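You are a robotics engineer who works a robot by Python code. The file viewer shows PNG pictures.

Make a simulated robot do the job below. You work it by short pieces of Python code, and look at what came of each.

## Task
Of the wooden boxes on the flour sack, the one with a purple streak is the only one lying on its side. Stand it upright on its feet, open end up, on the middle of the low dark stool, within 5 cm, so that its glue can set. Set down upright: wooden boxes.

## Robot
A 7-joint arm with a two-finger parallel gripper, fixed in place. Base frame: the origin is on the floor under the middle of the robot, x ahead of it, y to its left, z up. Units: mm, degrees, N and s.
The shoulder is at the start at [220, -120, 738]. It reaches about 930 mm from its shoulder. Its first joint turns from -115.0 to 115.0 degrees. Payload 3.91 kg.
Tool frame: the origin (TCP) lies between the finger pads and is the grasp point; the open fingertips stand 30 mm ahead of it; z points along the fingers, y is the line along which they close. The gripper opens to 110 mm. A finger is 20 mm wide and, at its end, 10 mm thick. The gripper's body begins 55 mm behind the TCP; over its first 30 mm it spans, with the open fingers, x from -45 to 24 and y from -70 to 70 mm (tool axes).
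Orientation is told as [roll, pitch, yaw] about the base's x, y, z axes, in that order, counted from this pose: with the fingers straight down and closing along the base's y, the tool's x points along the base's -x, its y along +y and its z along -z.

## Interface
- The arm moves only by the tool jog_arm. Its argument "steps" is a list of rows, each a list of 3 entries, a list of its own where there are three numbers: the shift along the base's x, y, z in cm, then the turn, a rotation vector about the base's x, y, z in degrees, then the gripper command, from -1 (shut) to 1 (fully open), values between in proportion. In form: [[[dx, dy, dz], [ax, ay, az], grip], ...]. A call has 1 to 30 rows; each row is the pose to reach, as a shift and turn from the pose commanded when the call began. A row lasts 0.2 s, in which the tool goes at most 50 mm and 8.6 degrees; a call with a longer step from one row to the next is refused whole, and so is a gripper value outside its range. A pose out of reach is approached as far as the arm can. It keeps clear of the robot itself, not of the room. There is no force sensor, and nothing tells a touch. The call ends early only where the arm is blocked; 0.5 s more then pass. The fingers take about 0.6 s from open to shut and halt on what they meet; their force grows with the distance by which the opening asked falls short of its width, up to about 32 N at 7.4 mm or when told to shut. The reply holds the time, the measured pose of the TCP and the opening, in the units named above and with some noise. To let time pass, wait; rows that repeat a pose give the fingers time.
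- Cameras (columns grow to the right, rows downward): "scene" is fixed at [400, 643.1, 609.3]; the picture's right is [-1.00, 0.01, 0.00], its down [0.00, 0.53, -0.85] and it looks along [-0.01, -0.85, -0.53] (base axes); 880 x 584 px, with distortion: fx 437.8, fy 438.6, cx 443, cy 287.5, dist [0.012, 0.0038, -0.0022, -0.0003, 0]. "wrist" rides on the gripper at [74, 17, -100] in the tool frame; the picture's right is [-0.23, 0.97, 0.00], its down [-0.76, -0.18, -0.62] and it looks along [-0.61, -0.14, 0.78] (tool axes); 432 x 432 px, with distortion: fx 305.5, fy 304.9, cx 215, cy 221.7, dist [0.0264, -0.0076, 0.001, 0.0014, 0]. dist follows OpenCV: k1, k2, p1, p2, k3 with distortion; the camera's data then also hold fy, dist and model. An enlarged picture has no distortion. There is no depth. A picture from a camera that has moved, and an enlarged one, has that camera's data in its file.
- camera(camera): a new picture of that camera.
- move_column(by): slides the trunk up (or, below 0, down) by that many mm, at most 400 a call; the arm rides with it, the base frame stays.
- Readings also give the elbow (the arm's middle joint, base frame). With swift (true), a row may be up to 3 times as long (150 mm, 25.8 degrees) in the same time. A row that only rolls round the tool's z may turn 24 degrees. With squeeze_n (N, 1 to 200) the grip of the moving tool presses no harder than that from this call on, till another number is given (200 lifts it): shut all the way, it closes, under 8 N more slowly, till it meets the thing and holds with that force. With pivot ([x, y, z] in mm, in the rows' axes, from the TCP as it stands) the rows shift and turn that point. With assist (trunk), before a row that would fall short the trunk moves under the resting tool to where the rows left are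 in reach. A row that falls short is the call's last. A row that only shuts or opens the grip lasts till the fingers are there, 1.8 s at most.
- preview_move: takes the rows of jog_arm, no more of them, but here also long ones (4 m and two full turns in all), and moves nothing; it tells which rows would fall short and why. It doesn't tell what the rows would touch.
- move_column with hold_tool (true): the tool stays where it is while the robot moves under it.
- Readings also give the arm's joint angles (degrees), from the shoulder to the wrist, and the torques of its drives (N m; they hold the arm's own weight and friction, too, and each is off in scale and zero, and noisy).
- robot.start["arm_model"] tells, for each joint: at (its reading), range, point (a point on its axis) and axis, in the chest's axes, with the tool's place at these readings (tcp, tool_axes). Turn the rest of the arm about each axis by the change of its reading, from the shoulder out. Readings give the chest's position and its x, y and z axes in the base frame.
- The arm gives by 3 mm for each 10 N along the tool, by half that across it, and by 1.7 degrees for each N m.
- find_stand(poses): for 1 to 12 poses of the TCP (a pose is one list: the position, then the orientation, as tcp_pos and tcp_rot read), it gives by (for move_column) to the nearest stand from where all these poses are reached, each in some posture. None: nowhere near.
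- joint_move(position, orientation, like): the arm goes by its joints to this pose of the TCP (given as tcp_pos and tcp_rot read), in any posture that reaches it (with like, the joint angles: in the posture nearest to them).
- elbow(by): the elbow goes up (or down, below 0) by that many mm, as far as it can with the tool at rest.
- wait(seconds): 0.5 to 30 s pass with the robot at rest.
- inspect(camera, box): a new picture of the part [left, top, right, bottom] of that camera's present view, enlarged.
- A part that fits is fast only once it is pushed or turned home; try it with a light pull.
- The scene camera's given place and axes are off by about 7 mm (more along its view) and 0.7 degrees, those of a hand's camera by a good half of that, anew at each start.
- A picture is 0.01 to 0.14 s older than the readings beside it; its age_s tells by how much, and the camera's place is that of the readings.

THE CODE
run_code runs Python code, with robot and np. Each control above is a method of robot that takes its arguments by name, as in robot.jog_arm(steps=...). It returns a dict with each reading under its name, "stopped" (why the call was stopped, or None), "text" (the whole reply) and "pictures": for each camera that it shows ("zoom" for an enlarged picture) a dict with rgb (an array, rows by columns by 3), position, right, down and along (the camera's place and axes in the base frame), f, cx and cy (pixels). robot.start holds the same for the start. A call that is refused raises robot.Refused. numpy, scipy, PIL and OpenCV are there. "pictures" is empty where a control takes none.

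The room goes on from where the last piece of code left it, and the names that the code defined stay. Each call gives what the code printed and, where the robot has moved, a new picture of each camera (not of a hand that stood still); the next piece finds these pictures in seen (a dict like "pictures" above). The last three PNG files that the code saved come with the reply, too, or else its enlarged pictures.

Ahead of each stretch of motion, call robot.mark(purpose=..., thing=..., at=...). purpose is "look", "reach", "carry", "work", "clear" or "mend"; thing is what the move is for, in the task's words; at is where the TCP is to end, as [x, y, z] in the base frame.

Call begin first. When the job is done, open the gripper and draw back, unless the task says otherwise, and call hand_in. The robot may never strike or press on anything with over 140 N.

Request:
begin()

```text
The code runs in /workdir/runs/start0.
clock: 0.0
tcp_pos: [224.1, 331.8, 388.4]
tcp_rot: [0.0, 0.0, 0.0]
width: 109.8
joint angles: [-84.4, 57.0, 6.3, 110.4, -22.6, 13.8, 109.9]
joint torques: [0.55, -15.16, 1.77, -0.55, 0.12, -0.06, -0.09]
elbow: [250.7, 218.5, 913.8]
trunk travel left (down, up): [-313.0, 677.0]
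chest position: [219.1, 0.1, 737.8]
chest axes: [[1.0, -0.0004, -0.0005], [0.0004, 1.0, -0.0003], [0.0005, 0.0003, 1.0]]
at 0 s; pictures: scene, wrist
```

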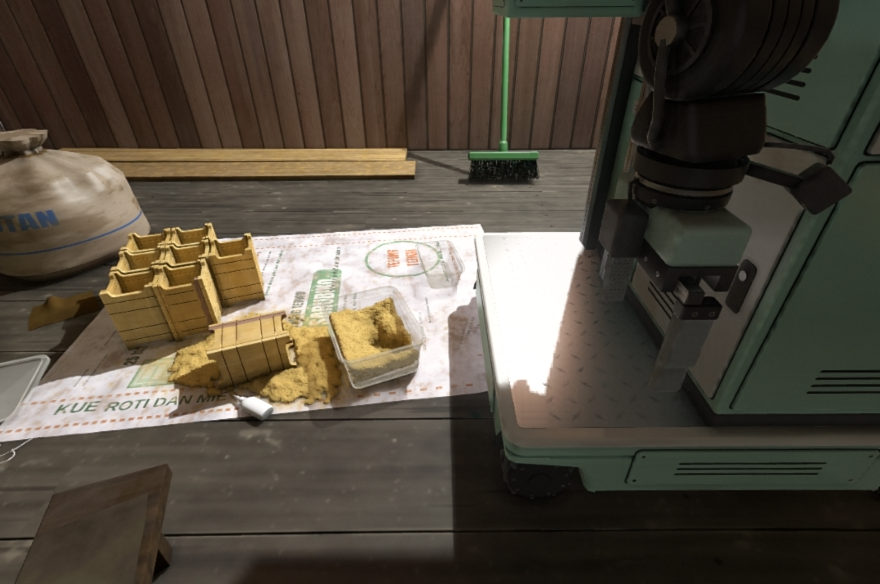

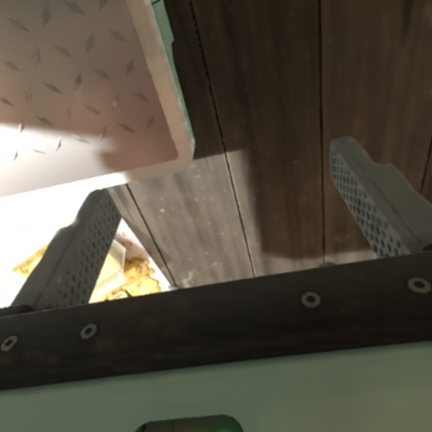

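```python
import numpy as np, json
from PIL import Image
print({k:v for k,v in robot.start.items() if k not in('pictures',)})
s=robot.start['pictures']['scene']
print({k:v for k,v in s.items() if k!='rgb'})
w=robot.start['pictures']['wrist']
print({k:v for k,v in w.items() if k!='rgb'})
z1=robot.inspect(camera='scene',box=[180,285,330,405])
z2=robot.inspect(camera='scene',box=[80,200,440,440])
z3=robot.inspect(camera='scene',box=[0,420,240,584])
for i,z in enumerate([z1,z2,z3]):
    p=z['pictures']['zoom']; print({k:v for k,v in p.items() if k!='rgb'},p['rgb'].shape)
```

```text
{'stopped': None, 'text': 'clock: 0.0\ntcp_pos: [224.1, 331.8, 388.4]\ntcp_rot: [0.0, 0.0, 0.0]\nwidth: 109.8\njoint angles: [-84.4, 57.0, 6.3, 110.4, -22.6, 13.8, 109.9]\njoint torques: [0.55, -15.16, 1.77, -0.55, 0.12, -0.06, -0.09]\nelbow: [250.7, 218.5, 913.8]\ntrunk travel left (down, up): [-313.0, 677.0]\nchest position: [219.1, 0.1, 737.8]\nchest axes: [[1.0, -0.0004, -0.0005], [0.0004, 1.0, -0.0003], [0.0005, 0.0003, 1.0]]', 'clock': 0.0, 'tcp_pos': [224.1, 331.8, 388.4], 'tcp_rot': [0.0, 0.0, 0.0], 'width': 109.8, 'joint angles': [-84.4, 57.0, 6.3, 110.4, -22.6, 13.8, 109.9], 'joint torques': [0.55, -15.16, 1.77, -0.55, 0.12, -0.06, -0.09], 'elbow': [250.7, 218.5, 913.8], 'trunk travel left (down, up)': [-313.0, 677.0], 'chest position': [219.1, 0.1, 737.8], 'chest axes': [[1.0, -0.0004, -0.0005], [0.0004, 1.0, -0.0003], [0.0005, 0.0003, 1.0]], 'arm_model': {'at': [-84.36, 56.98, 6.27, 110.42, -22.64, 13.75, 109.86], 'range': [[-112.0, 112.0], [-18.0, 155.0], [-147.0, 147.0], [2.0, 147.0], [-164.0, 164.0], [-115.0, 115.0], [-172.0, 172.0]], 'point': [[-0.3, -120.2, -99.7], [-0.3, -120.2, 0.3], [9.1, -24.7, 62.7], [28.9, 219.0, 176.7], [22.4, 280.4, 79.9], [4.0, 332.0, -143.6], [4.0, 332.1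, -213.6]], 'axis': [[0.0005, 0.0003, -1.0], [-0.9952, 0.0982, -0.0004], [0.0821, 0.8342, 0.5452], [-0.9951, 0.0384, 0.0911], [-0.0803, 0.2244, -0.9712], [-0.9407, -0.3393, -0.0007], [0.0004, 0.0008, -1.0]], 'slides': [False, False, False, False, False, False, False], 'tcp': [4.0, 332.2, -348.6], 'tool_axes': [[-1.0, 0.0005, -0.0004], [0.0005, 1.0, 0.0008], [0.0004, 0.0008, -1.0]]}}
{'position': array([400. , 643.1, 609.3]), 'right': array([-1.   ,  0.008,  0.   ]), 'down': array([ 0.0043,  0.5343, -0.8453]), 'along': array([-0.0068, -0.8453, -0.5343]), 'f': 437.8, 'cx': 443.0, 'cy': 287.5, 'fy': 438.6, 'dist': array([ 0.012 ,  0.0038, -0.0022, -0.0003,  0.    ]), 'model': 'radial', 'age_s': 0.098}
{'position': array([151.1, 350.3, 488.3]), 'right': array([0.2269, 0.9739, 0.001 ]), 'down': array([ 0.7622, -0.1782,  0.6225]), 'along': array([ 0.6064, -0.1404, -0.7827]), 'f': 305.5, 'cx': 215.0, 'cy': 221.7, 'fy': 304.9, 'dist': array([ 0.0264, -0.0076,  0.001 ,  0.0014,  0.    ]), 'model': 'radial', 'age_s': 0.105}
{'position': array([400. , 643.1, 609.3]), 'right': array([-1.   ,  0.008,  0.   ]), 'down': array([ 0.0043,  0.5343, -0.8453]), 'along': array([-0.0068, -0.8453, -0.5343]), 'f': 2120.9, 'cx': 1347.0, 'cy': 11.7, 'age_s': 0.098} (580, 880, 3)
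{'position': array([400. , 643.1, 609.3]), 'right': array([-1.   ,  0.008,  0.   ]), 'down': array([ 0.0043,  0.5343, -0.8453]), 'along': array([-0.0068, -0.8453, -0.5343]), 'f': 1060.5, 'cx': 878.7, 'cy': 211.1, 'age_s': 0.098} (580, 880, 3)
{'position': array([400. , 643.1, 609.3]), 'right': array([-1.   ,  0.008,  0.   ]), 'down': array([ 0.0043,  0.5343, -0.8453]), 'along': array([-0.0068, -0.8453, -0.5343]), 'f': 1554.5, 'cx': 1570.8, 'cy': -465.6, 'age_s': 0.098} (580, 880, 3)
at 0 s; pictures: 002_zoom.png, 003_zoom.png, 004_zoom.png
```

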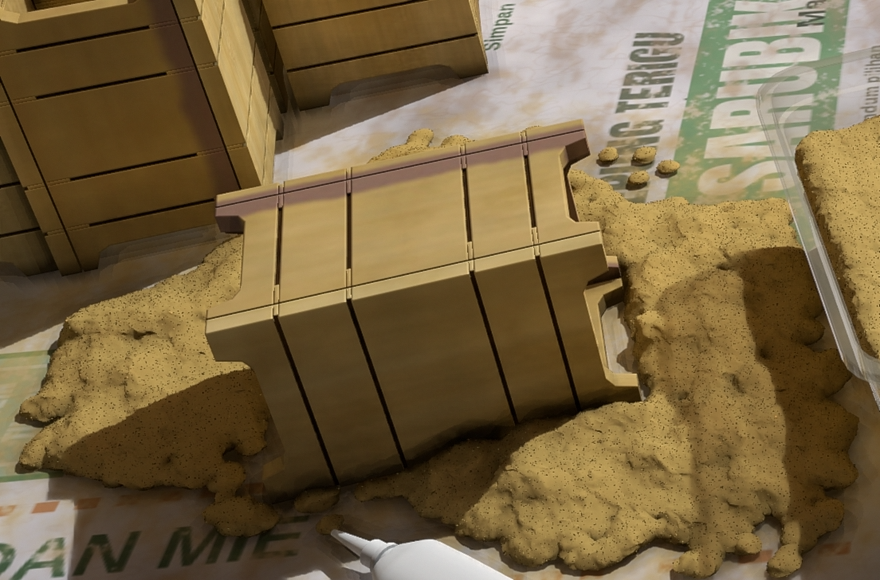

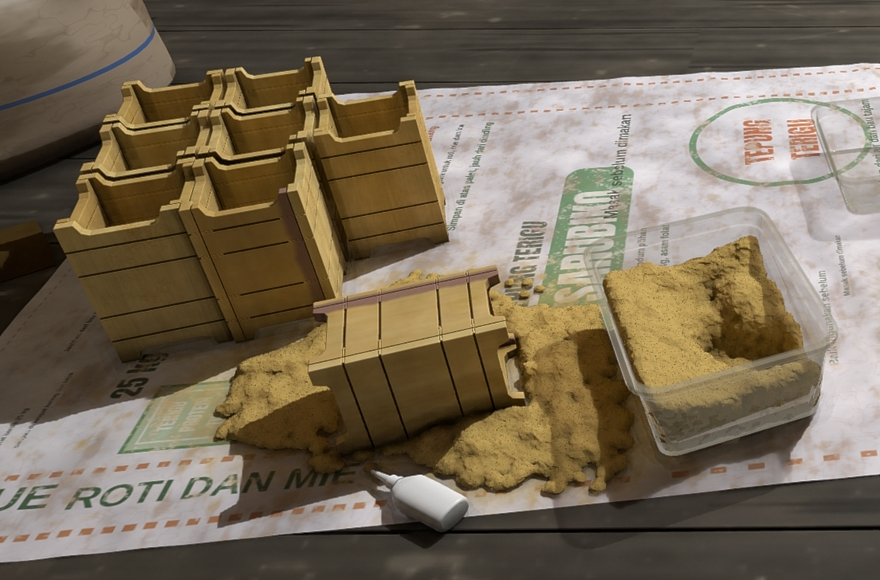

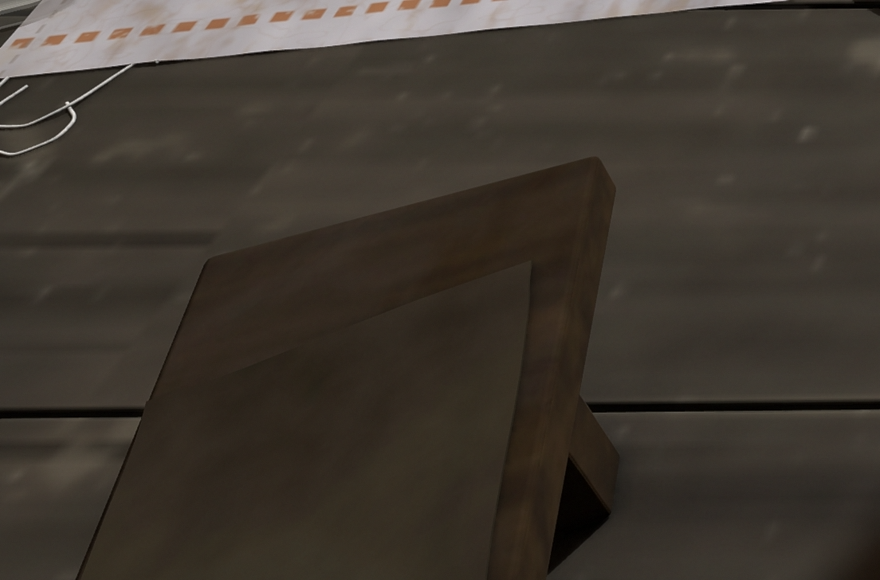

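```python
z4=robot.inspect(camera='scene',box=[255,305,325,385])
z5=robot.inspect(camera='scene',box=[90,215,280,355])
z6=robot.inspect(camera='scene',box=[190,310,260,400])
for i,z in enumerate([z4,z5,z6]):
    p=z['pictures']['zoom']; print({k:v for k,v in p.items() if k!='rgb'},p['rgb'].shape)
```

```text
{'position': array([400. , 643.1, 609.3]), 'right': array([-1.   ,  0.008,  0.   ]), 'down': array([ 0.0043,  0.5343, -0.8453]), 'along': array([-0.0068, -0.8453, -0.5343]), 'f': 3180.4, 'cx': 1549.3, 'cy': -127.3, 'age_s': 0.098} (580, 880, 3)
{'position': array([400. , 643.1, 609.3]), 'right': array([-1.   ,  0.008,  0.   ]), 'down': array([ 0.0043,  0.5343, -0.8453]), 'along': array([-0.0068, -0.8453, -0.5343]), 'f': 1822.3, 'cx': 1505.5, 'cy': 299.5, 'age_s': 0.098} (580, 880, 3)
{'position': array([400. , 643.1, 609.3]), 'right': array([-1.   ,  0.008,  0.   ]), 'down': array([ 0.0043,  0.5343, -0.8453]), 'along': array([-0.0068, -0.8453, -0.5343]), 'f': 2831.1, 'cx': 1844.6, 'cy': -146.0, 'age_s': 0.098} (580, 880, 3)
at 0 s; pictures: 005_zoom.png, 006_zoom.png, 007_zoom.png
```

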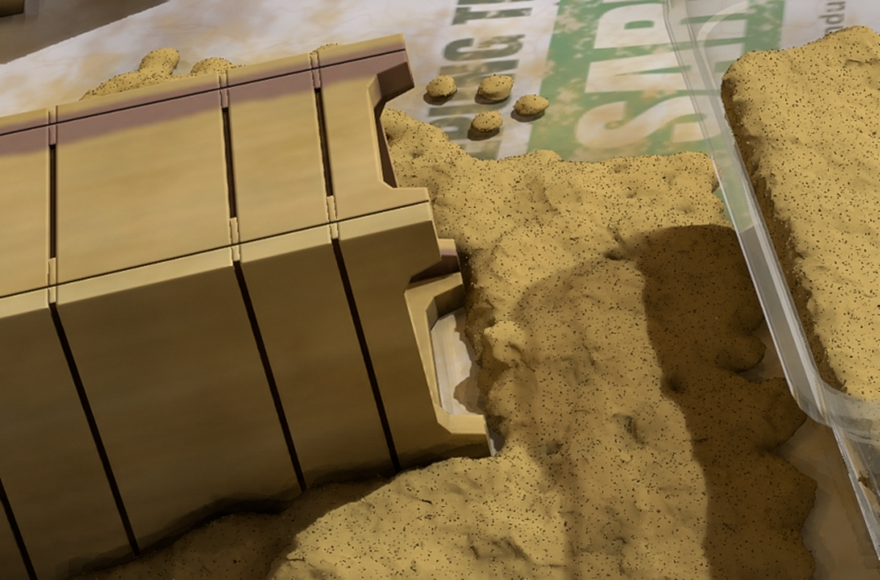

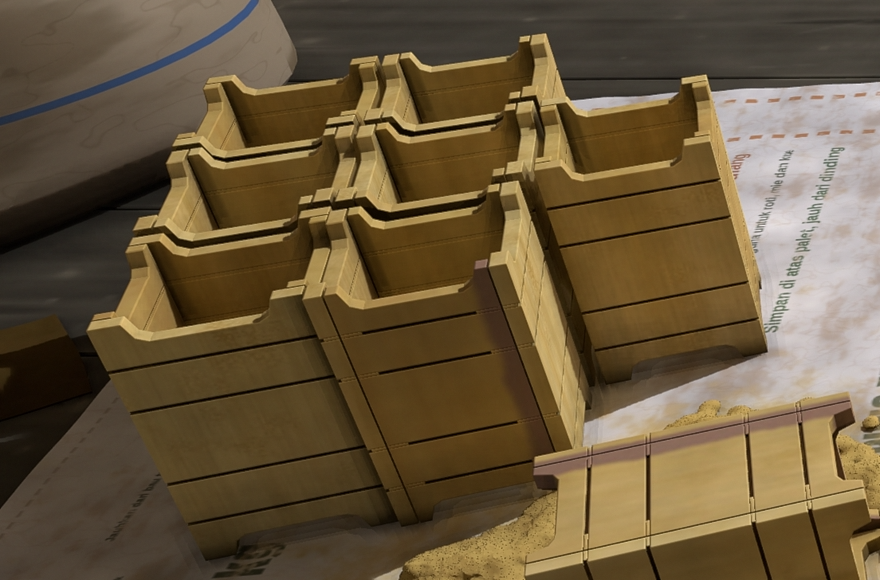

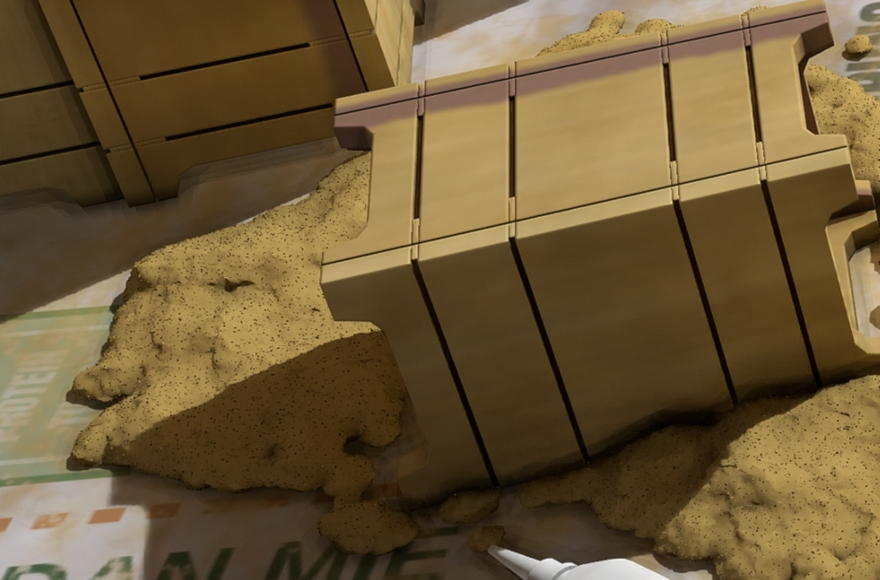

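```python
from scipy.optimize import least_squares
from scipy.spatial.transform import Rotation as Rot
import cv2
def P(z): return z['pictures']['zoom'] if 'pictures' in z else z
def ray(p,u,v):
    if 'dist' in p and p['dist'] is not None:
        K=np.array([[p['f'],0,p['cx']],[0,p.get('fy',p['f']),p['cy']],[0,0,1.]])
        x,y=cv2.undistortPoints(np.array([[[u,v]]],float),K,np.array(p['dist']))[0,0]
    else:
        x=(u-p['cx'])/p['f']; y=(v-p['cy'])/p['f']
    d=p['along']+x*p['right']+y*p['down']
    return d/np.linalg.norm(d)
def onz(p,u,v,z=0):
    d=ray(p,u,v); t=(z-p['position'][2])/d[2]; return p['position']+t*d
def proj(p,X):
    X=np.atleast_2d(X)-p['position']
    c=np.stack([X@p['right'],X@p['down'],X@p['along']],1)
    if 'dist' in p:
        K=np.array([[p['f'],0,p['cx']],[0,p.get('fy',p['f']),p['cy']],[0,0,1.]])
        return cv2.projectPoints(c,np.zeros(3),np.zeros(3),K,np.array(p['dist']))[0][:,0]
    return np.stack([c[:,0]/c[:,2]*p['f']+p['cx'],c[:,1]/c[:,2]*p['f']+p['cy']],1)
p1=P(z1)
# (sl, sw, sh) sl=+1 left(+x) ; sw=+1 near(+y); sh 1 top
obs=[((1,-1,1),(216,195)),((-1,-1,1),(583,120)),((-1,1,1),(601,231)),((1,1,1),(206,319)),((-1,1,0),(641,400)),((1,1,0),(268,504))]
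def corner(q,s,z0=2):
    cx,cy,a,L,W,H=q
    u=np.array([np.cos(a),np.sin(a),0]);v=np.array([-np.sin(a),np.cos(a),0])
    return np.array([cx,cy,z0])+u*s[0]*L/2+v*s[1]*W/2+np.array([0,0,H*s[2]])
r=least_squares(lambda q:np.concatenate([proj(p1,corner(q,s))[0]-np.array(o) for s,o in obs]),[700,0,0.2,130,80,80])
print(r.x,np.degrees(r.x[2]),r.fun.round(1))
r2=least_squares(lambda q:np.concatenate([proj(p1,corner([*q,q[4]],s))[0]-np.array(o) for s,o in obs]),[700,0,0.2,130,80])
print(r2.x,np.degrees(r2.x[2]),r2.fun.round(1))
p3=P(z3)
for z in (60,80,100,120,140,160):
    print(z,[onz(p3,*o,z).round() for o in [(596,156),(207,260),(78,580),(531,580)]])
p2=P(z2)
for n,o,z in [('bottle',(425,500),15),('tip',(372,472),12),('tub nb',(665,455),0),('tub nb2',(815,415),0),('stand a',(122,362),0),('stand b',(238,342),0),('stand c',(447,241),0),('stand d',(349,258),0)]:
    print(n,onz(p2,*o,z).round())
```

```text
[ 7.67616535e+02 -2.73098660e+01  3.78725039e-01  1.41590435e+02
  8.20342214e+01  9.09708727e+01] 21.69934632806602 [-2.4  0.9 -1.3 -1.   0.5 -0.  -1.5  1.6  1.7  4.4  3.1 -5.8]
[ 7.69563009e+02 -3.10732605e+01  3.81733353e-01  1.42126675e+02
  8.78350566e+01] 21.871710020080304 [-1.7 -2.  -2.2 -4.   1.5  4.  -0.6  6.7  1.2  2.   1.6 -7.3]
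60 [array([792., 242.,  60.]), array([916., 287.,  60.]), array([876., 397.,  60.]), array([731., 398.,  60.])]
80 [array([777., 257.,  80.]), array([897., 300.,  80.]), array([859., 406.,  80.]), array([719., 407.,  80.])]
100 [array([763., 271., 100.]), array([878., 313., 100.]), array([842., 415., 100.]), array([707., 416., 100.])]
120 [array([749., 286., 120.]), array([860., 325., 120.]), array([824., 424., 120.]), array([695., 425., 120.])]
140 [array([735., 301., 140.]), array([841., 338., 140.]), array([807., 433., 140.]), array([683., 434., 140.])]
160 [array([720., 315., 160.]), array([822., 351., 160.]), array([790., 442., 160.]), array([671., 443., 160.])]
bottle [728.  97.  15.]
tip [780.  66.  12.]
tub nb [564.  38.   0.]
tub nb2 [447.  -7.   0.]
stand a [1058.  -78.    0.]
stand b [ 970. -105.    0.]
stand c [ 837. -267.    0.]
stand d [ 925. -237.    0.]
at 0 s; pictures: none, as the robot has not moved
```

```python
za=robot.inspect(camera='scene',box=[95,270,205,352])
zb=robot.inspect(camera='scene',box=[195,228,275,305])
zc=robot.inspect(camera='scene',box=[268,308,308,376])
for i,z in enumerate([za,zb,zc]):
    p=z['pictures']['zoom']; print({k:v for k,v in p.items() if k in('f','cx','cy')},p['rgb'].shape)
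```

```text
{'f': 3116.7, 'cx': 2510.4, 'cy': 121.6} (580, 880, 3)
{'f': 3312.0, 'cx': 2007.4, 'cy': 446.5} (580, 880, 3)
{'f': 3745.3, 'cx': 1763.8, 'cy': -175.6} (580, 880, 3)
at 0 s; pictures: 008_zoom.png, 009_zoom.png, 010_zoom.png
```

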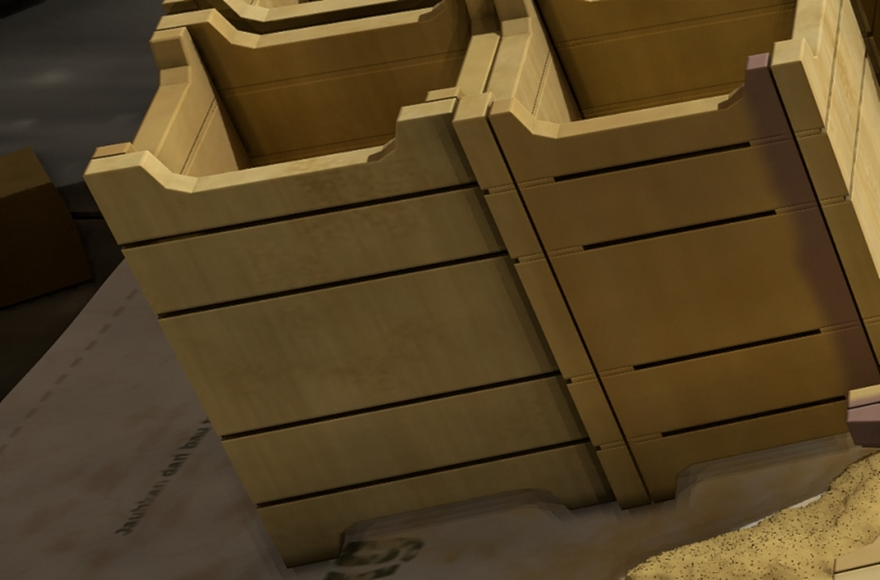

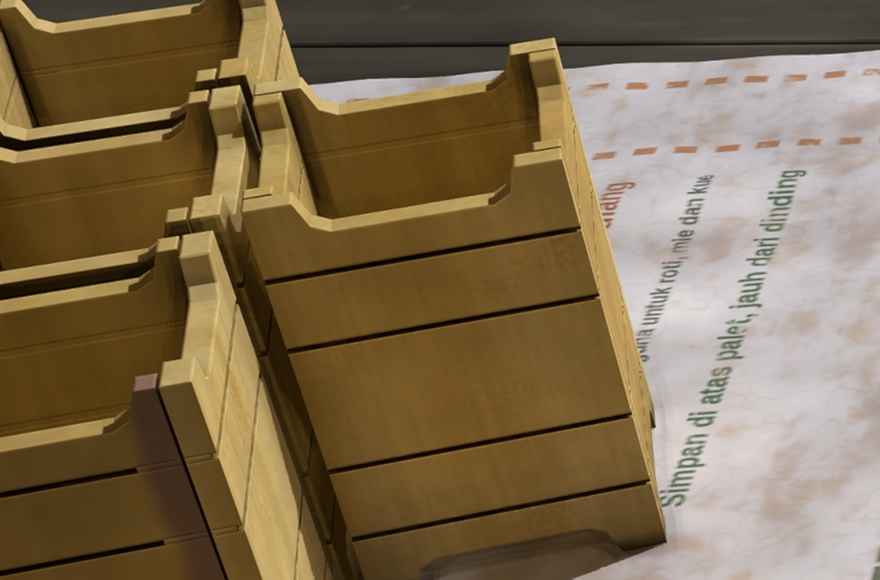

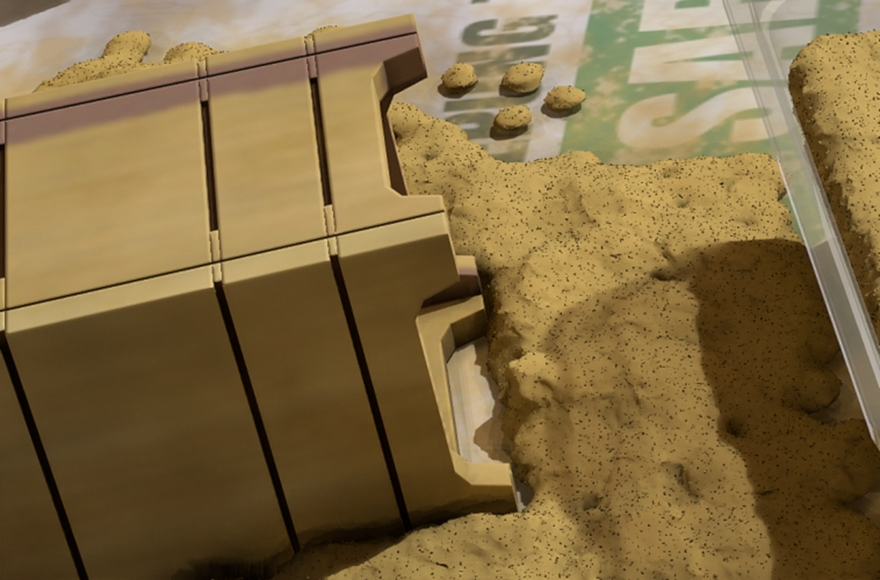

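```python
zd=robot.inspect(camera='scene',box=[580,120,880,410])
ze=robot.inspect(camera='scene',box=[315,275,440,400])
zf=robot.inspect(camera='scene',box=[110,455,200,584])
for i,z in enumerate([zd,ze,zf]):
    p=z['pictures']['zoom']; print({k:v for k,v in p.items() if k in('f','cx','cy')},p['rgb'].shape)
R0=np.diag([-1.,1,-1])
def rpy2R(rpy): return Rot.from_euler('xyz',rpy,degrees=True).as_matrix()@R0
def R2rpy(R): return Rot.from_matrix(R@R0.T).as_euler('xyz',degrees=True)
am=robot.start['arm_model']
def fk(q,chest=np.array([219.1,0.1,737.8]),full=False):
    T=np.eye(4);pts=[]
    for i in range(7):
        a=np.array(am['axis'][i]);a/=np.linalg.norm(a);p=np.array(am['point'][i])
        pts.append((T@np.r_[p,1])[:3]+chest)
        Ri=Rot.from_rotvec(a*np.radians(q[i]-am['at'][i])).as_matrix()
        Ti=np.eye(4);Ti[:3,:3]=Ri;Ti[:3,3]=p-Ri@p
        T=T@Ti
    pos=(T@np.r_[am['tcp'],1])[:3]+chest
    R=T[:3,:3]@np.array(am['tool_axes']).T
    return (pos,R,np.array(pts)) if full else (pos,R)
print(fk(am['at'],full=True))
for name,poses in {
 'A t25':[[740,-39,65,0,-25,22],[810,390,205,0,-65,40+0]],
 'A t40':[[740,-39,65,0,-40,22],[810,390,205,0,-50,40]],
 'B t0':[[775,-25,65,0,0,22],[810,390,180,0,-90,40]],
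 'B t20':[[790,-19,65,0,20,22],[810,390,195,0,-70,40]]}.items():
    print(name,robot.find_stand(poses=poses)['text'])
print(rpy2R([0,-25,22]))
```

```text
{'f': 880.6, 'cx': -24.2, 'cy': 334.2} (580, 880, 3)
{'f': 2035.2, 'cx': 744.1, 'cy': 57.8} (580, 880, 3)
{'f': 1988.4, 'cx': 1735.7, 'cy': -755.7} (580, 880, 3)
(array([223.1, 332.3, 389.2]), array([[-1.e+00,  5.e-04,  4.e-04],
       [ 5.e-04,  1.e+00,  8.e-04],
       [-4.e-04,  8.e-04, -1.e+00]]), array([[ 218.8, -120.1,  638.1],
       [ 218.8, -120.1,  738.1],
       [ 228.2,  -24.6,  800.5],
       [ 248. ,  219.1,  914.5],
       [ 241.5,  280.5,  817.7],
       [ 223.1,  332.1,  594.2],
       [ 223.1,  332.2,  524.2]]))
A t25 by: -300.0
A t40 by: -300.0
B t0 by: -300.0
B t20 by: -300.0
[[-0.84031395 -0.37460659  0.39184483]
 [-0.33950887  0.92718385  0.15831559]
 [-0.42261826  0.         -0.90630779]]
at 0 s; pictures: scene, wrist, 011_zoom.png, 012_zoom.png, 013_zoom.png
```

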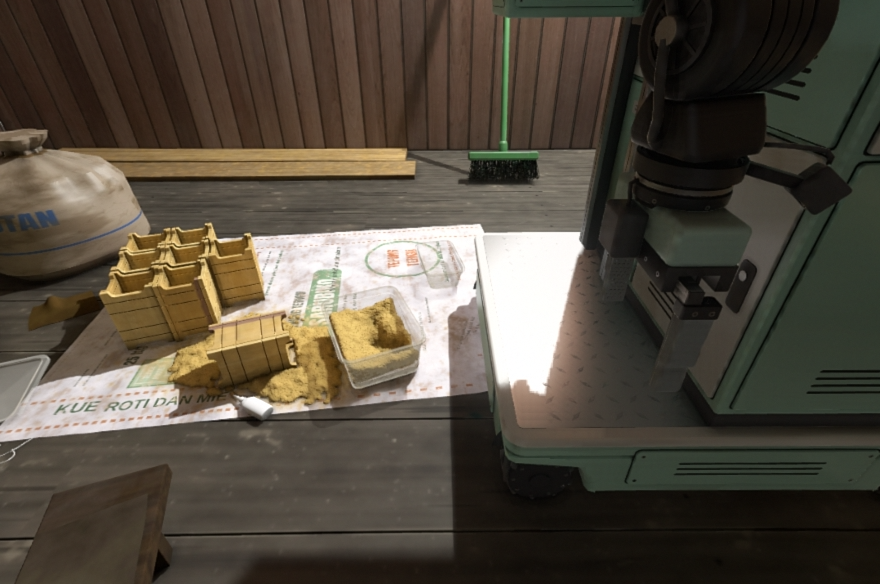

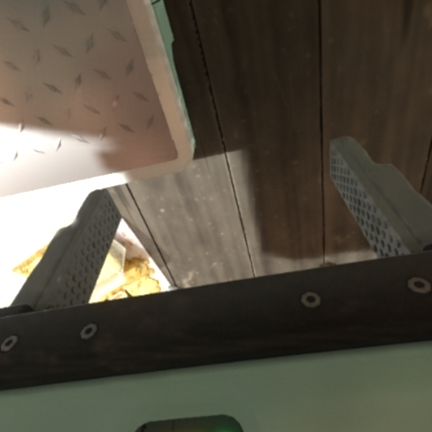

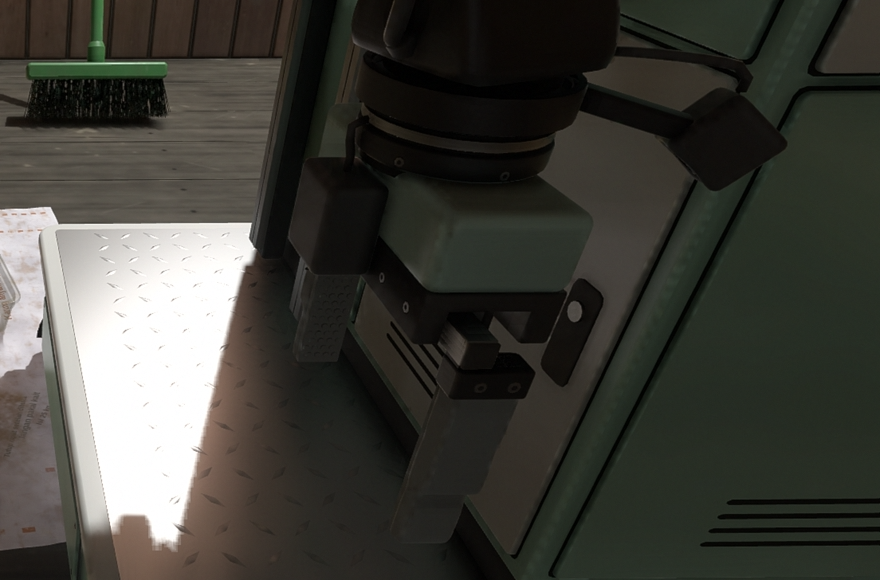

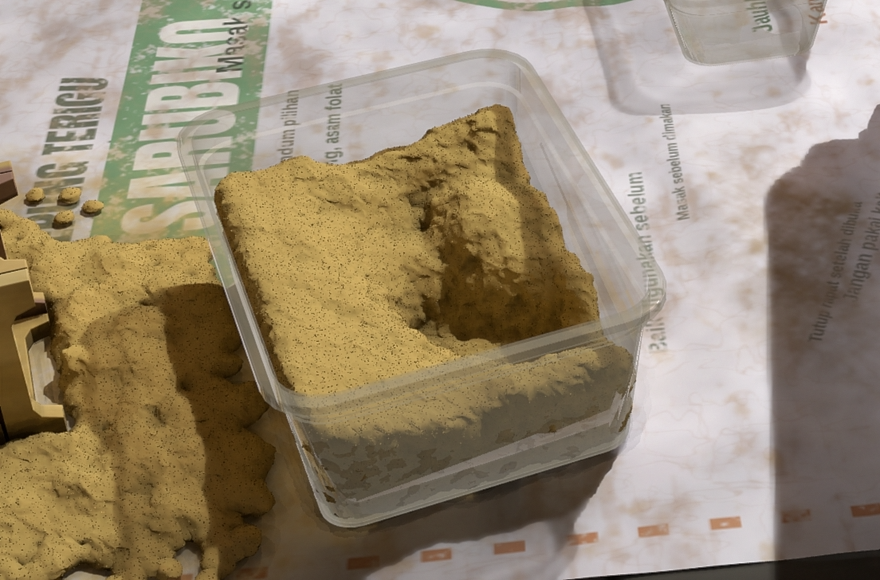

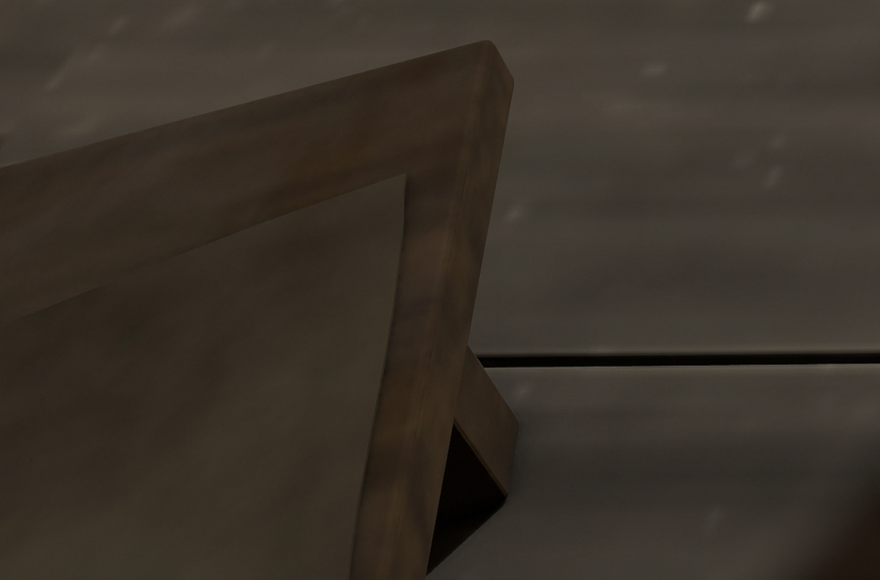

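```python
pe=P(ze);pf=P(zf)
print('tub bottom',onz(pe,335,527,2).round(),onz(pe,622,445,2).round())
for z in (60,70,80,90,100):
    print(z,[onz(pe,*o,z).round() for o in [(175,125),(515,45),(668,300),(280,415)]])
print('leg',onz(pf,519,422,0).round(),onz(pf,507,498,0).round(),onz(pf,428,574,0).round())
for z in (80,90,100,110,120,130):
    print(z,[onz(pf,*o,z).round() for o in [(489,40),(400,580)]],[onz(pf,*o,z-18).round() for o in [(514,80),(427,575)]])
im=np.clip((pf['rgb']/255.)**0.6*1.7,0,1);Image.fromarray((im*255).astype('uint8')).save('a.png')
im=np.clip((p3['rgb']/255.)**0.6*1.7,0,1);Image.fromarray((im*255).astype('uint8')).save('b.png')
```

```text
tub bottom [563.  40.   2.] [447.  -7.   2.]
60 [array([ 667., -168.,   60.]), array([ 510., -239.,   60.]), array([427., -33.,  60.]), array([579.,  37.,  60.])]
70 [array([ 662., -153.,   70.]), array([ 508., -223.,   70.]), array([426., -21.,  70.]), array([575.,  48.,  70.])]
80 [array([ 657., -138.,   80.]), array([ 506., -207.,   80.]), array([426.,  -9.,  80.]), array([572.,  59.,  80.])]
90 [array([ 652., -123.,   90.]), array([ 504., -191.,   90.]), array([425.,   3.,  90.]), array([569.,  70.,  90.])]
100 [array([ 647., -109.,  100.]), array([ 502., -175.,  100.]), array([425.,  16., 100.]), array([566.,  81., 100.])]
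leg [758. 329.   0.] [750. 350.   0.] [762. 370.   0.]
80 [array([777., 257.,  80.]), array([721., 407.,  80.])] [array([775., 258.,  62.]), array([726., 398.,  62.])]
90 [array([770., 264.,  90.]), array([715., 411.,  90.])] [array([768., 265.,  72.]), array([720., 402.,  72.])]
100 [array([763., 272., 100.]), array([709., 416., 100.])] [array([761., 272.,  82.]), array([714., 407.,  82.])]
110 [array([756., 279., 110.]), array([703., 420., 110.])] [array([754., 279.,  92.]), array([708., 411.,  92.])]
120 [array([749., 286., 120.]), array([696., 425., 120.])] [array([748., 286., 102.]), array([702., 416., 102.])]
130 [array([742., 293., 130.]), array([690., 429., 130.])] [array([741., 293., 112.]), array([696., 420., 112.])]
at 0 s; pictures: a.png, b.png
```

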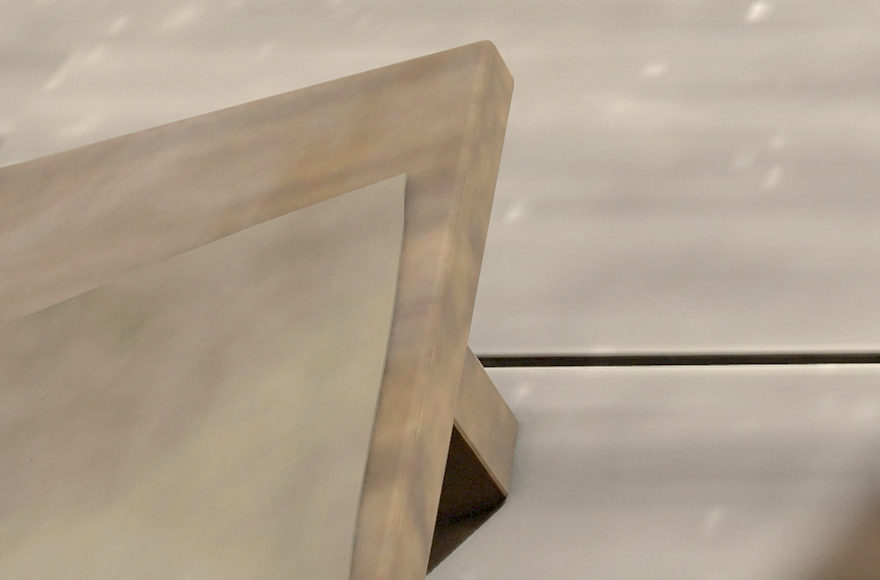

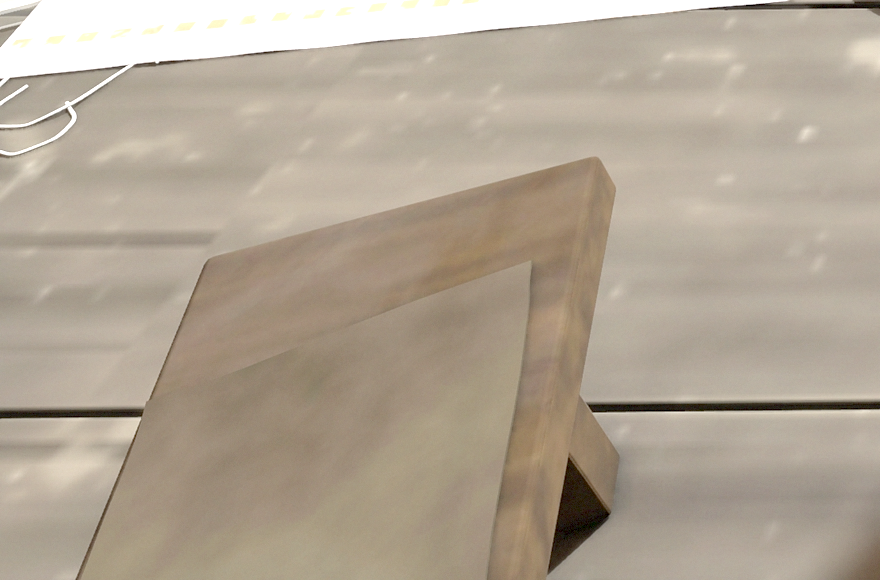

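```python
w0=robot.start['pictures']['wrist']
Rs=rpy2R(robot.start['tcp_rot']);ps=np.array(robot.start['tcp_pos'])
camT={k:Rs.T@w0[k] for k in('right','down','along')};camT['position']=Rs.T@(w0['position']-ps)
def wcam(pos,R):
    c={k:R@camT[k] for k in('right','down','along')};c['position']=np.array(pos)+R@camT['position']
    c.update({k:w0[k] for k in('f','fy','cx','cy','dist')});return c
qb=r.x
boxpts=np.array([corner(qb,(a,b,c)) for a in(-1,1) for b in(-1,1) for c in(0,1)])
stool=np.array([[770,264,90],[887,306,90],[887-95,306+255,90],[770-95,264+255,90]])
for pos,rpy in [([470,150,390],[0,-25,22]),([500,130,390],[0,-25,22]),([470,150,390],[0,-20,22]),([450,150,390],[0,-25,25]),([500,130,420],[0,-20,22])]:
    c=wcam(pos,rpy2R(rpy));print(pos,rpy,c['position'].round());print(' box',proj(c,boxpts).round().tolist());print(' stool',proj(c,stool).round().tolist())
def rows_between(p0,R0_,way,grip,vmax=45,wmax=7.5):
    pass
```

```text
[470, 150, 390] [0, -25, 22] [363. 127. 450.]
 box [[4.0, 69.0], [-10.0, 113.0], [54.0, 56.0], [44.0, 99.0], [64.0, 133.0], [58.0, 172.0], [104.0, 124.0], [100.0, 162.0]]
 stool [[231.0, 148.0], [238.0, 186.0], [371.0, 162.0], [393.0, 116.0]]
[500, 130, 390] [0, -25, 22] [393. 107. 450.]
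 box [[11.0, 52.0], [-3.0, 96.0], [63.0, 37.0], [54.0, 81.0], [72.0, 122.0], [66.0, 161.0], [113.0, 113.0], [110.0, 152.0]]
 stool [[246.0, 137.0], [251.0, 178.0], [390.0, 152.0], [417.0, 102.0]]
[470, 150, 390] [0, -20, 22] [368. 129. 459.]
 box [[20.0, 93.0], [3.0, 133.0], [67.0, 81.0], [56.0, 120.0], [73.0, 154.0], [65.0, 191.0], [112.0, 146.0], [107.0, 182.0]]
 stool [[235.0, 170.0], [242.0, 207.0], [375.0, 185.0], [395.0, 140.0]]
[450, 150, 390] [0, -25, 25] [344. 121. 450.]
 box [[-4.0, 72.0], [-18.0, 116.0], [47.0, 62.0], [37.0, 105.0], [54.0, 136.0], [47.0, 174.0], [94.0, 129.0], [90.0, 167.0]]
 stool [[219.0, 157.0], [225.0, 193.0], [352.0, 174.0], [372.0, 133.0]]
[500, 130, 420] [0, -20, 22] [398. 109. 489.]
 box [[32.0, 66.0], [17.0, 103.0], [80.0, 53.0], [70.0, 89.0], [83.0, 133.0], [76.0, 168.0], [122.0, 124.0], [118.0, 159.0]]
 stool [[248.0, 146.0], [253.0, 188.0], [388.0, 164.0], [410.0, 114.0]]
at 0 s; pictures: none, as the robot has not moved
```

```python
for pos,rpy in [([440,176,390],[0,-28,18]),([440,176,390],[0,-28,22]),([460,160,400],[0,-28,20])]:
    c=wcam(pos,rpy2R(rpy));print(pos,rpy,c['position'].round());print(' box',proj(c,boxpts).round().tolist());print(' stool',proj(c,stool).round().tolist())
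from scipy.spatial.transform import Slerp
cmd={'p':np.array([224.1,331.8,388.4]),'R':rpy2R([0,0,0])}
def mkrows(poses,grip):
    # poses: list of (p,R) absolute -> rows relative to commanded pose
    g=grip if hasattr(grip,'__len__') else [grip]*len(poses)
    return [[((np.array(p)-cmd['p'])/10).round(3).tolist(),np.degrees(Rot.from_matrix(R@cmd['R'].T).as_rotvec()).round(3).tolist(),float(gi)] for (p,R),gi in zip(poses,g)]
def ease(n,k=0.25):
    # trapezoid speed profile
    t=(np.arange(n)+.5)/n; v=np.minimum(1,np.minimum(t,1-t)/k+0.15); s=np.cumsum(v); return s/s[-1]
def line(p0,Ra,p1,Rb,n,k=0.25):
    sl=Slerp([0,1],Rot.from_matrix([Ra,Rb]))
    return [(np.array(p0)+(np.array(p1)-np.array(p0))*s,sl(min(s,1)).as_matrix()) for s in ease(n,k)]
def chk(poses):
    pp=[(cmd['p'],cmd['R'])]+list(poses)
    return max(np.linalg.norm(b[0]-a[0]) for a,b in zip(pp,pp[1:])),max(np.degrees(Rot.from_matrix(b[1]@a[1].T).magnitude()) for a,b in zip(pp,pp[1:]))
def go(poses,grip,**kw):
    res=robot.jog_arm(steps=mkrows(poses,grip),**kw)
    if res['stopped'] is None: cmd['p'],cmd['R']=np.array(poses[-1][0],float),poses[-1][1]
    print(res['text']);return res
L1=np.array([440,176,392.]);RL1=rpy2R([0,-28,20])
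path=line(cmd['p'],cmd['R'],L1,RL1,8)
print(chk(path));print(robot.preview_move(steps=mkrows(path,1))['text'])
```

```text
[440, 176, 390] [0, -28, 18] [328. 159. 444.]
 box [[4.0, 81.0], [-7.0, 125.0], [47.0, 65.0], [40.0, 110.0], [66.0, 136.0], [62.0, 174.0], [102.0, 125.0], [100.0, 164.0]]
 stool [[224.0, 144.0], [236.0, 178.0], [368.0, 148.0], [385.0, 104.0]]
[440, 176, 390] [0, -28, 22] [330. 151. 444.]
 box [[-16.0, 70.0], [-29.0, 116.0], [32.0, 57.0], [23.0, 103.0], [48.0, 130.0], [42.0, 169.0], [87.0, 121.0], [84.0, 160.0]]
 stool [[211.0, 146.0], [221.0, 180.0], [349.0, 156.0], [367.0, 114.0]]
[460, 160, 400] [0, -28, 20] [349. 139. 454.]
 box [[-0.0, 60.0], [-11.0, 105.0], [47.0, 45.0], [40.0, 90.0], [63.0, 122.0], [59.0, 161.0], [101.0, 112.0], [99.0, 151.0]]
 stool [[228.0, 133.0], [237.0, 170.0], [370.0, 142.0], [390.0, 95.0]]
(np.float64(40.34385321451928), np.float64(5.195868420591798))
every row is in reach
at 0 s; pictures: scene, wrist
```

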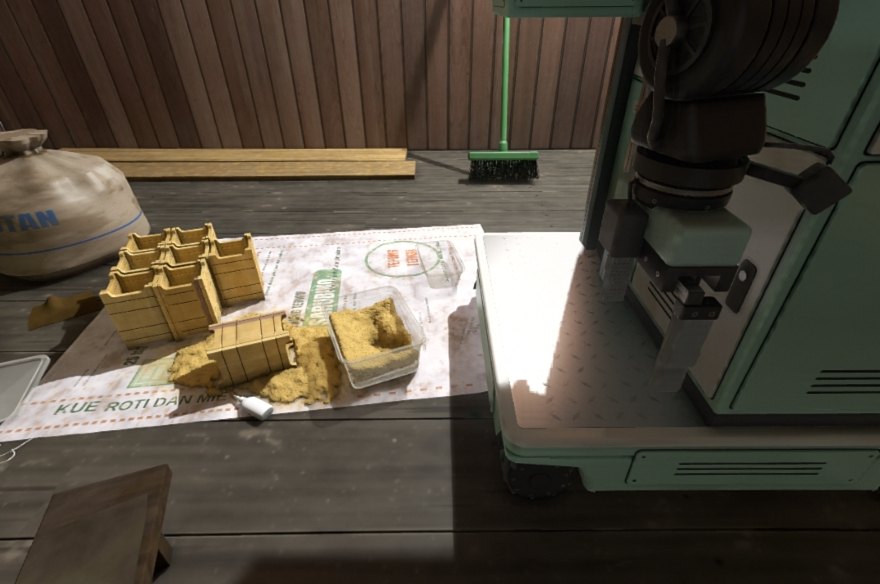

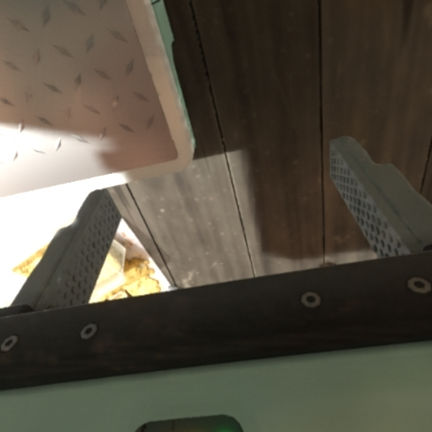

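```python
L1=np.array([452,166,395.]);RL1=rpy2R([0,-27,15.5])
path=line(cmd['p'],cmd['R'],L1,RL1,8)
robot.mark(purpose='reach',thing='wooden box with a purple streak',at=L1.tolist())
res=go(path,1)
wA=robot.camera(camera='wrist')['pictures']['wrist']
zA1=robot.inspect(camera='wrist',box=[0,40,140,190])
zA2=robot.inspect(camera='wrist',box=[215,50,432,220])
for z in (zA1,zA2): print({k:v for k,v in P(z).items() if k!='rgb'},P(z)['rgb'].shape)
```

```text
clock: 5.2
tcp_pos: [452.9, 166.4, 393.4]
tcp_rot: [-0.1, -27.1, 15.4]
width: 109.8
joint angles: [-7.1, 86.8, 54.0, 136.2, -135.1, 83.2, 138.8]
joint torques: [-0.04, -12.03, 6.75, 2.93, 0.07, 0.74, 0.08]
elbow: [595.5, -41.4, 742.7]
joints allow a turn about the tool's z of: [60.0, -360.0]
trunk travel left (down, up): [-313.0, 677.0]
chest position: [221.1, -0.5, 744.0]
chest axes: [[1.0, -0.0001, -0.0009], [0.0001, 1.0, 0.0002], [0.0009, -0.0002, 1.0]]
{'position': array([340.1, 155.6, 449.3]), 'right': array([-0.0638,  0.9925,  0.105 ]), 'down': array([ 0.4276, -0.0679,  0.9014]), 'along': array([ 0.9017,  0.1024, -0.42  ]), 'f': 884.6, 'cx': 632.7, 'cy': 523.5, 'age_s': 0.113} (432, 432, 3)
{'position': array([340.1, 155.6, 449.3]), 'right': array([-0.0638,  0.9925,  0.105 ]), 'down': array([ 0.4276, -0.0679,  0.9014]), 'along': array([ 0.9017,  0.1024, -0.42  ]), 'f': 616.2, 'cx': 0.2, 'cy': 390.1, 'age_s': 0.113} (432, 432, 3)
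at 5 s; pictures: scene, wrist, 023_zoom.png, 024_zoom.png
```

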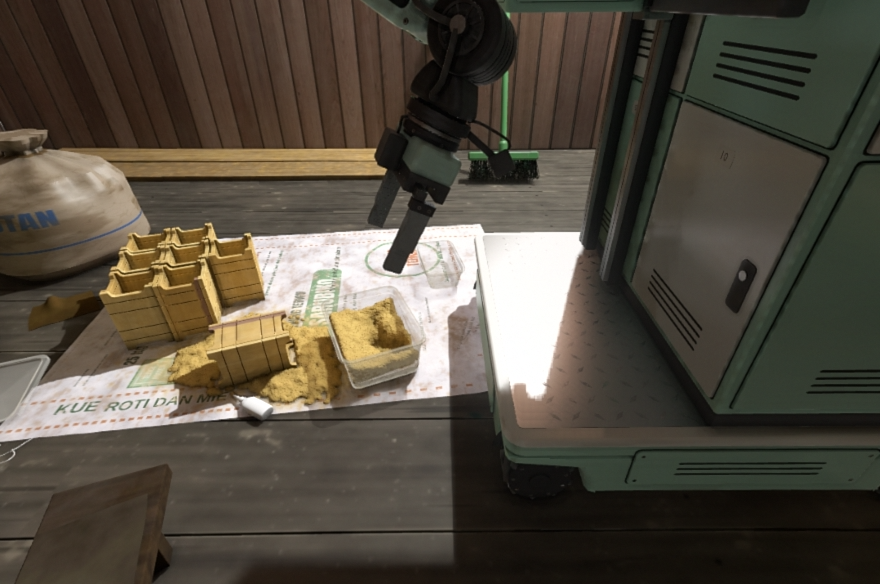

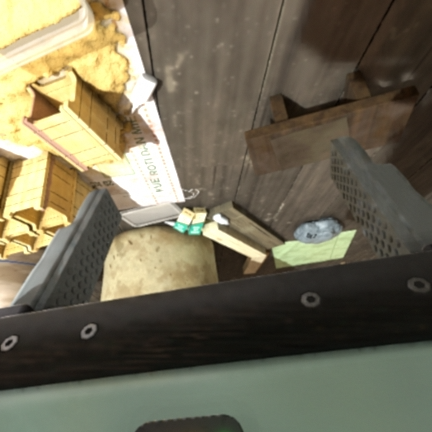

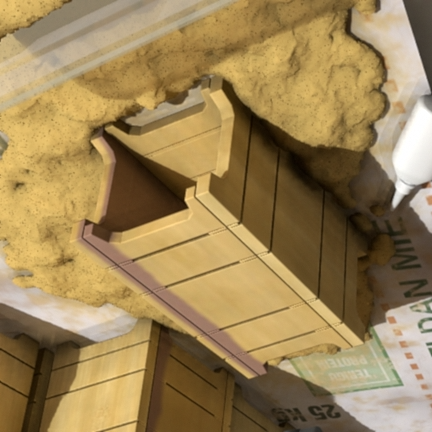

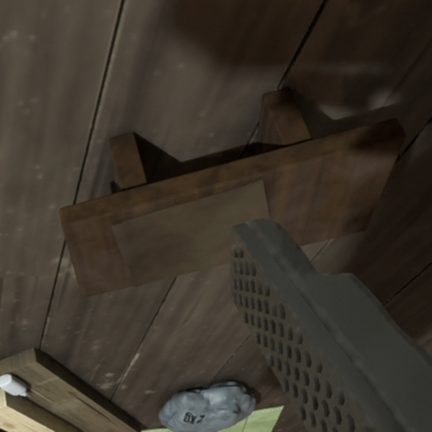

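```python
zA3=robot.inspect(camera='wrist',box=[18,60,90,132])
zA4=robot.inspect(camera='wrist',box=[235,85,330,180])
zA5=robot.inspect(camera='wrist',box=[335,62,432,159])
def big(z,name,g=1,k=1,s=2):
    im=np.clip((P(z)['rgb']/255.)**g*k,0,1)
    Image.fromarray((im*255).astype('uint8')).resize((P(z)['rgb'].shape[1]*s,P(z)['rgb'].shape[0]*s),Image.BICUBIC).save(name)
big(zA3,'a.png');big(zA4,'b.png',.7,1.9);big(zA5,'c.png',.7,1.9)
for z in (zA3,zA4,zA5): print({k:v for k,v in P(z).items() if k in('f','cx','cy')},P(z)['rgb'].shape)
```

```text
{'f': 1842.4, 'cx': 1180.0, 'cy': 970.1} (432, 432, 3)
{'f': 1391.7, 'cx': -89.7, 'cy': 621.5} (432, 432, 3)
{'f': 1368.3, 'cx': -528.9, 'cy': 710.2} (432, 432, 3)
at 5 s; pictures: a.png, b.png, c.png
```

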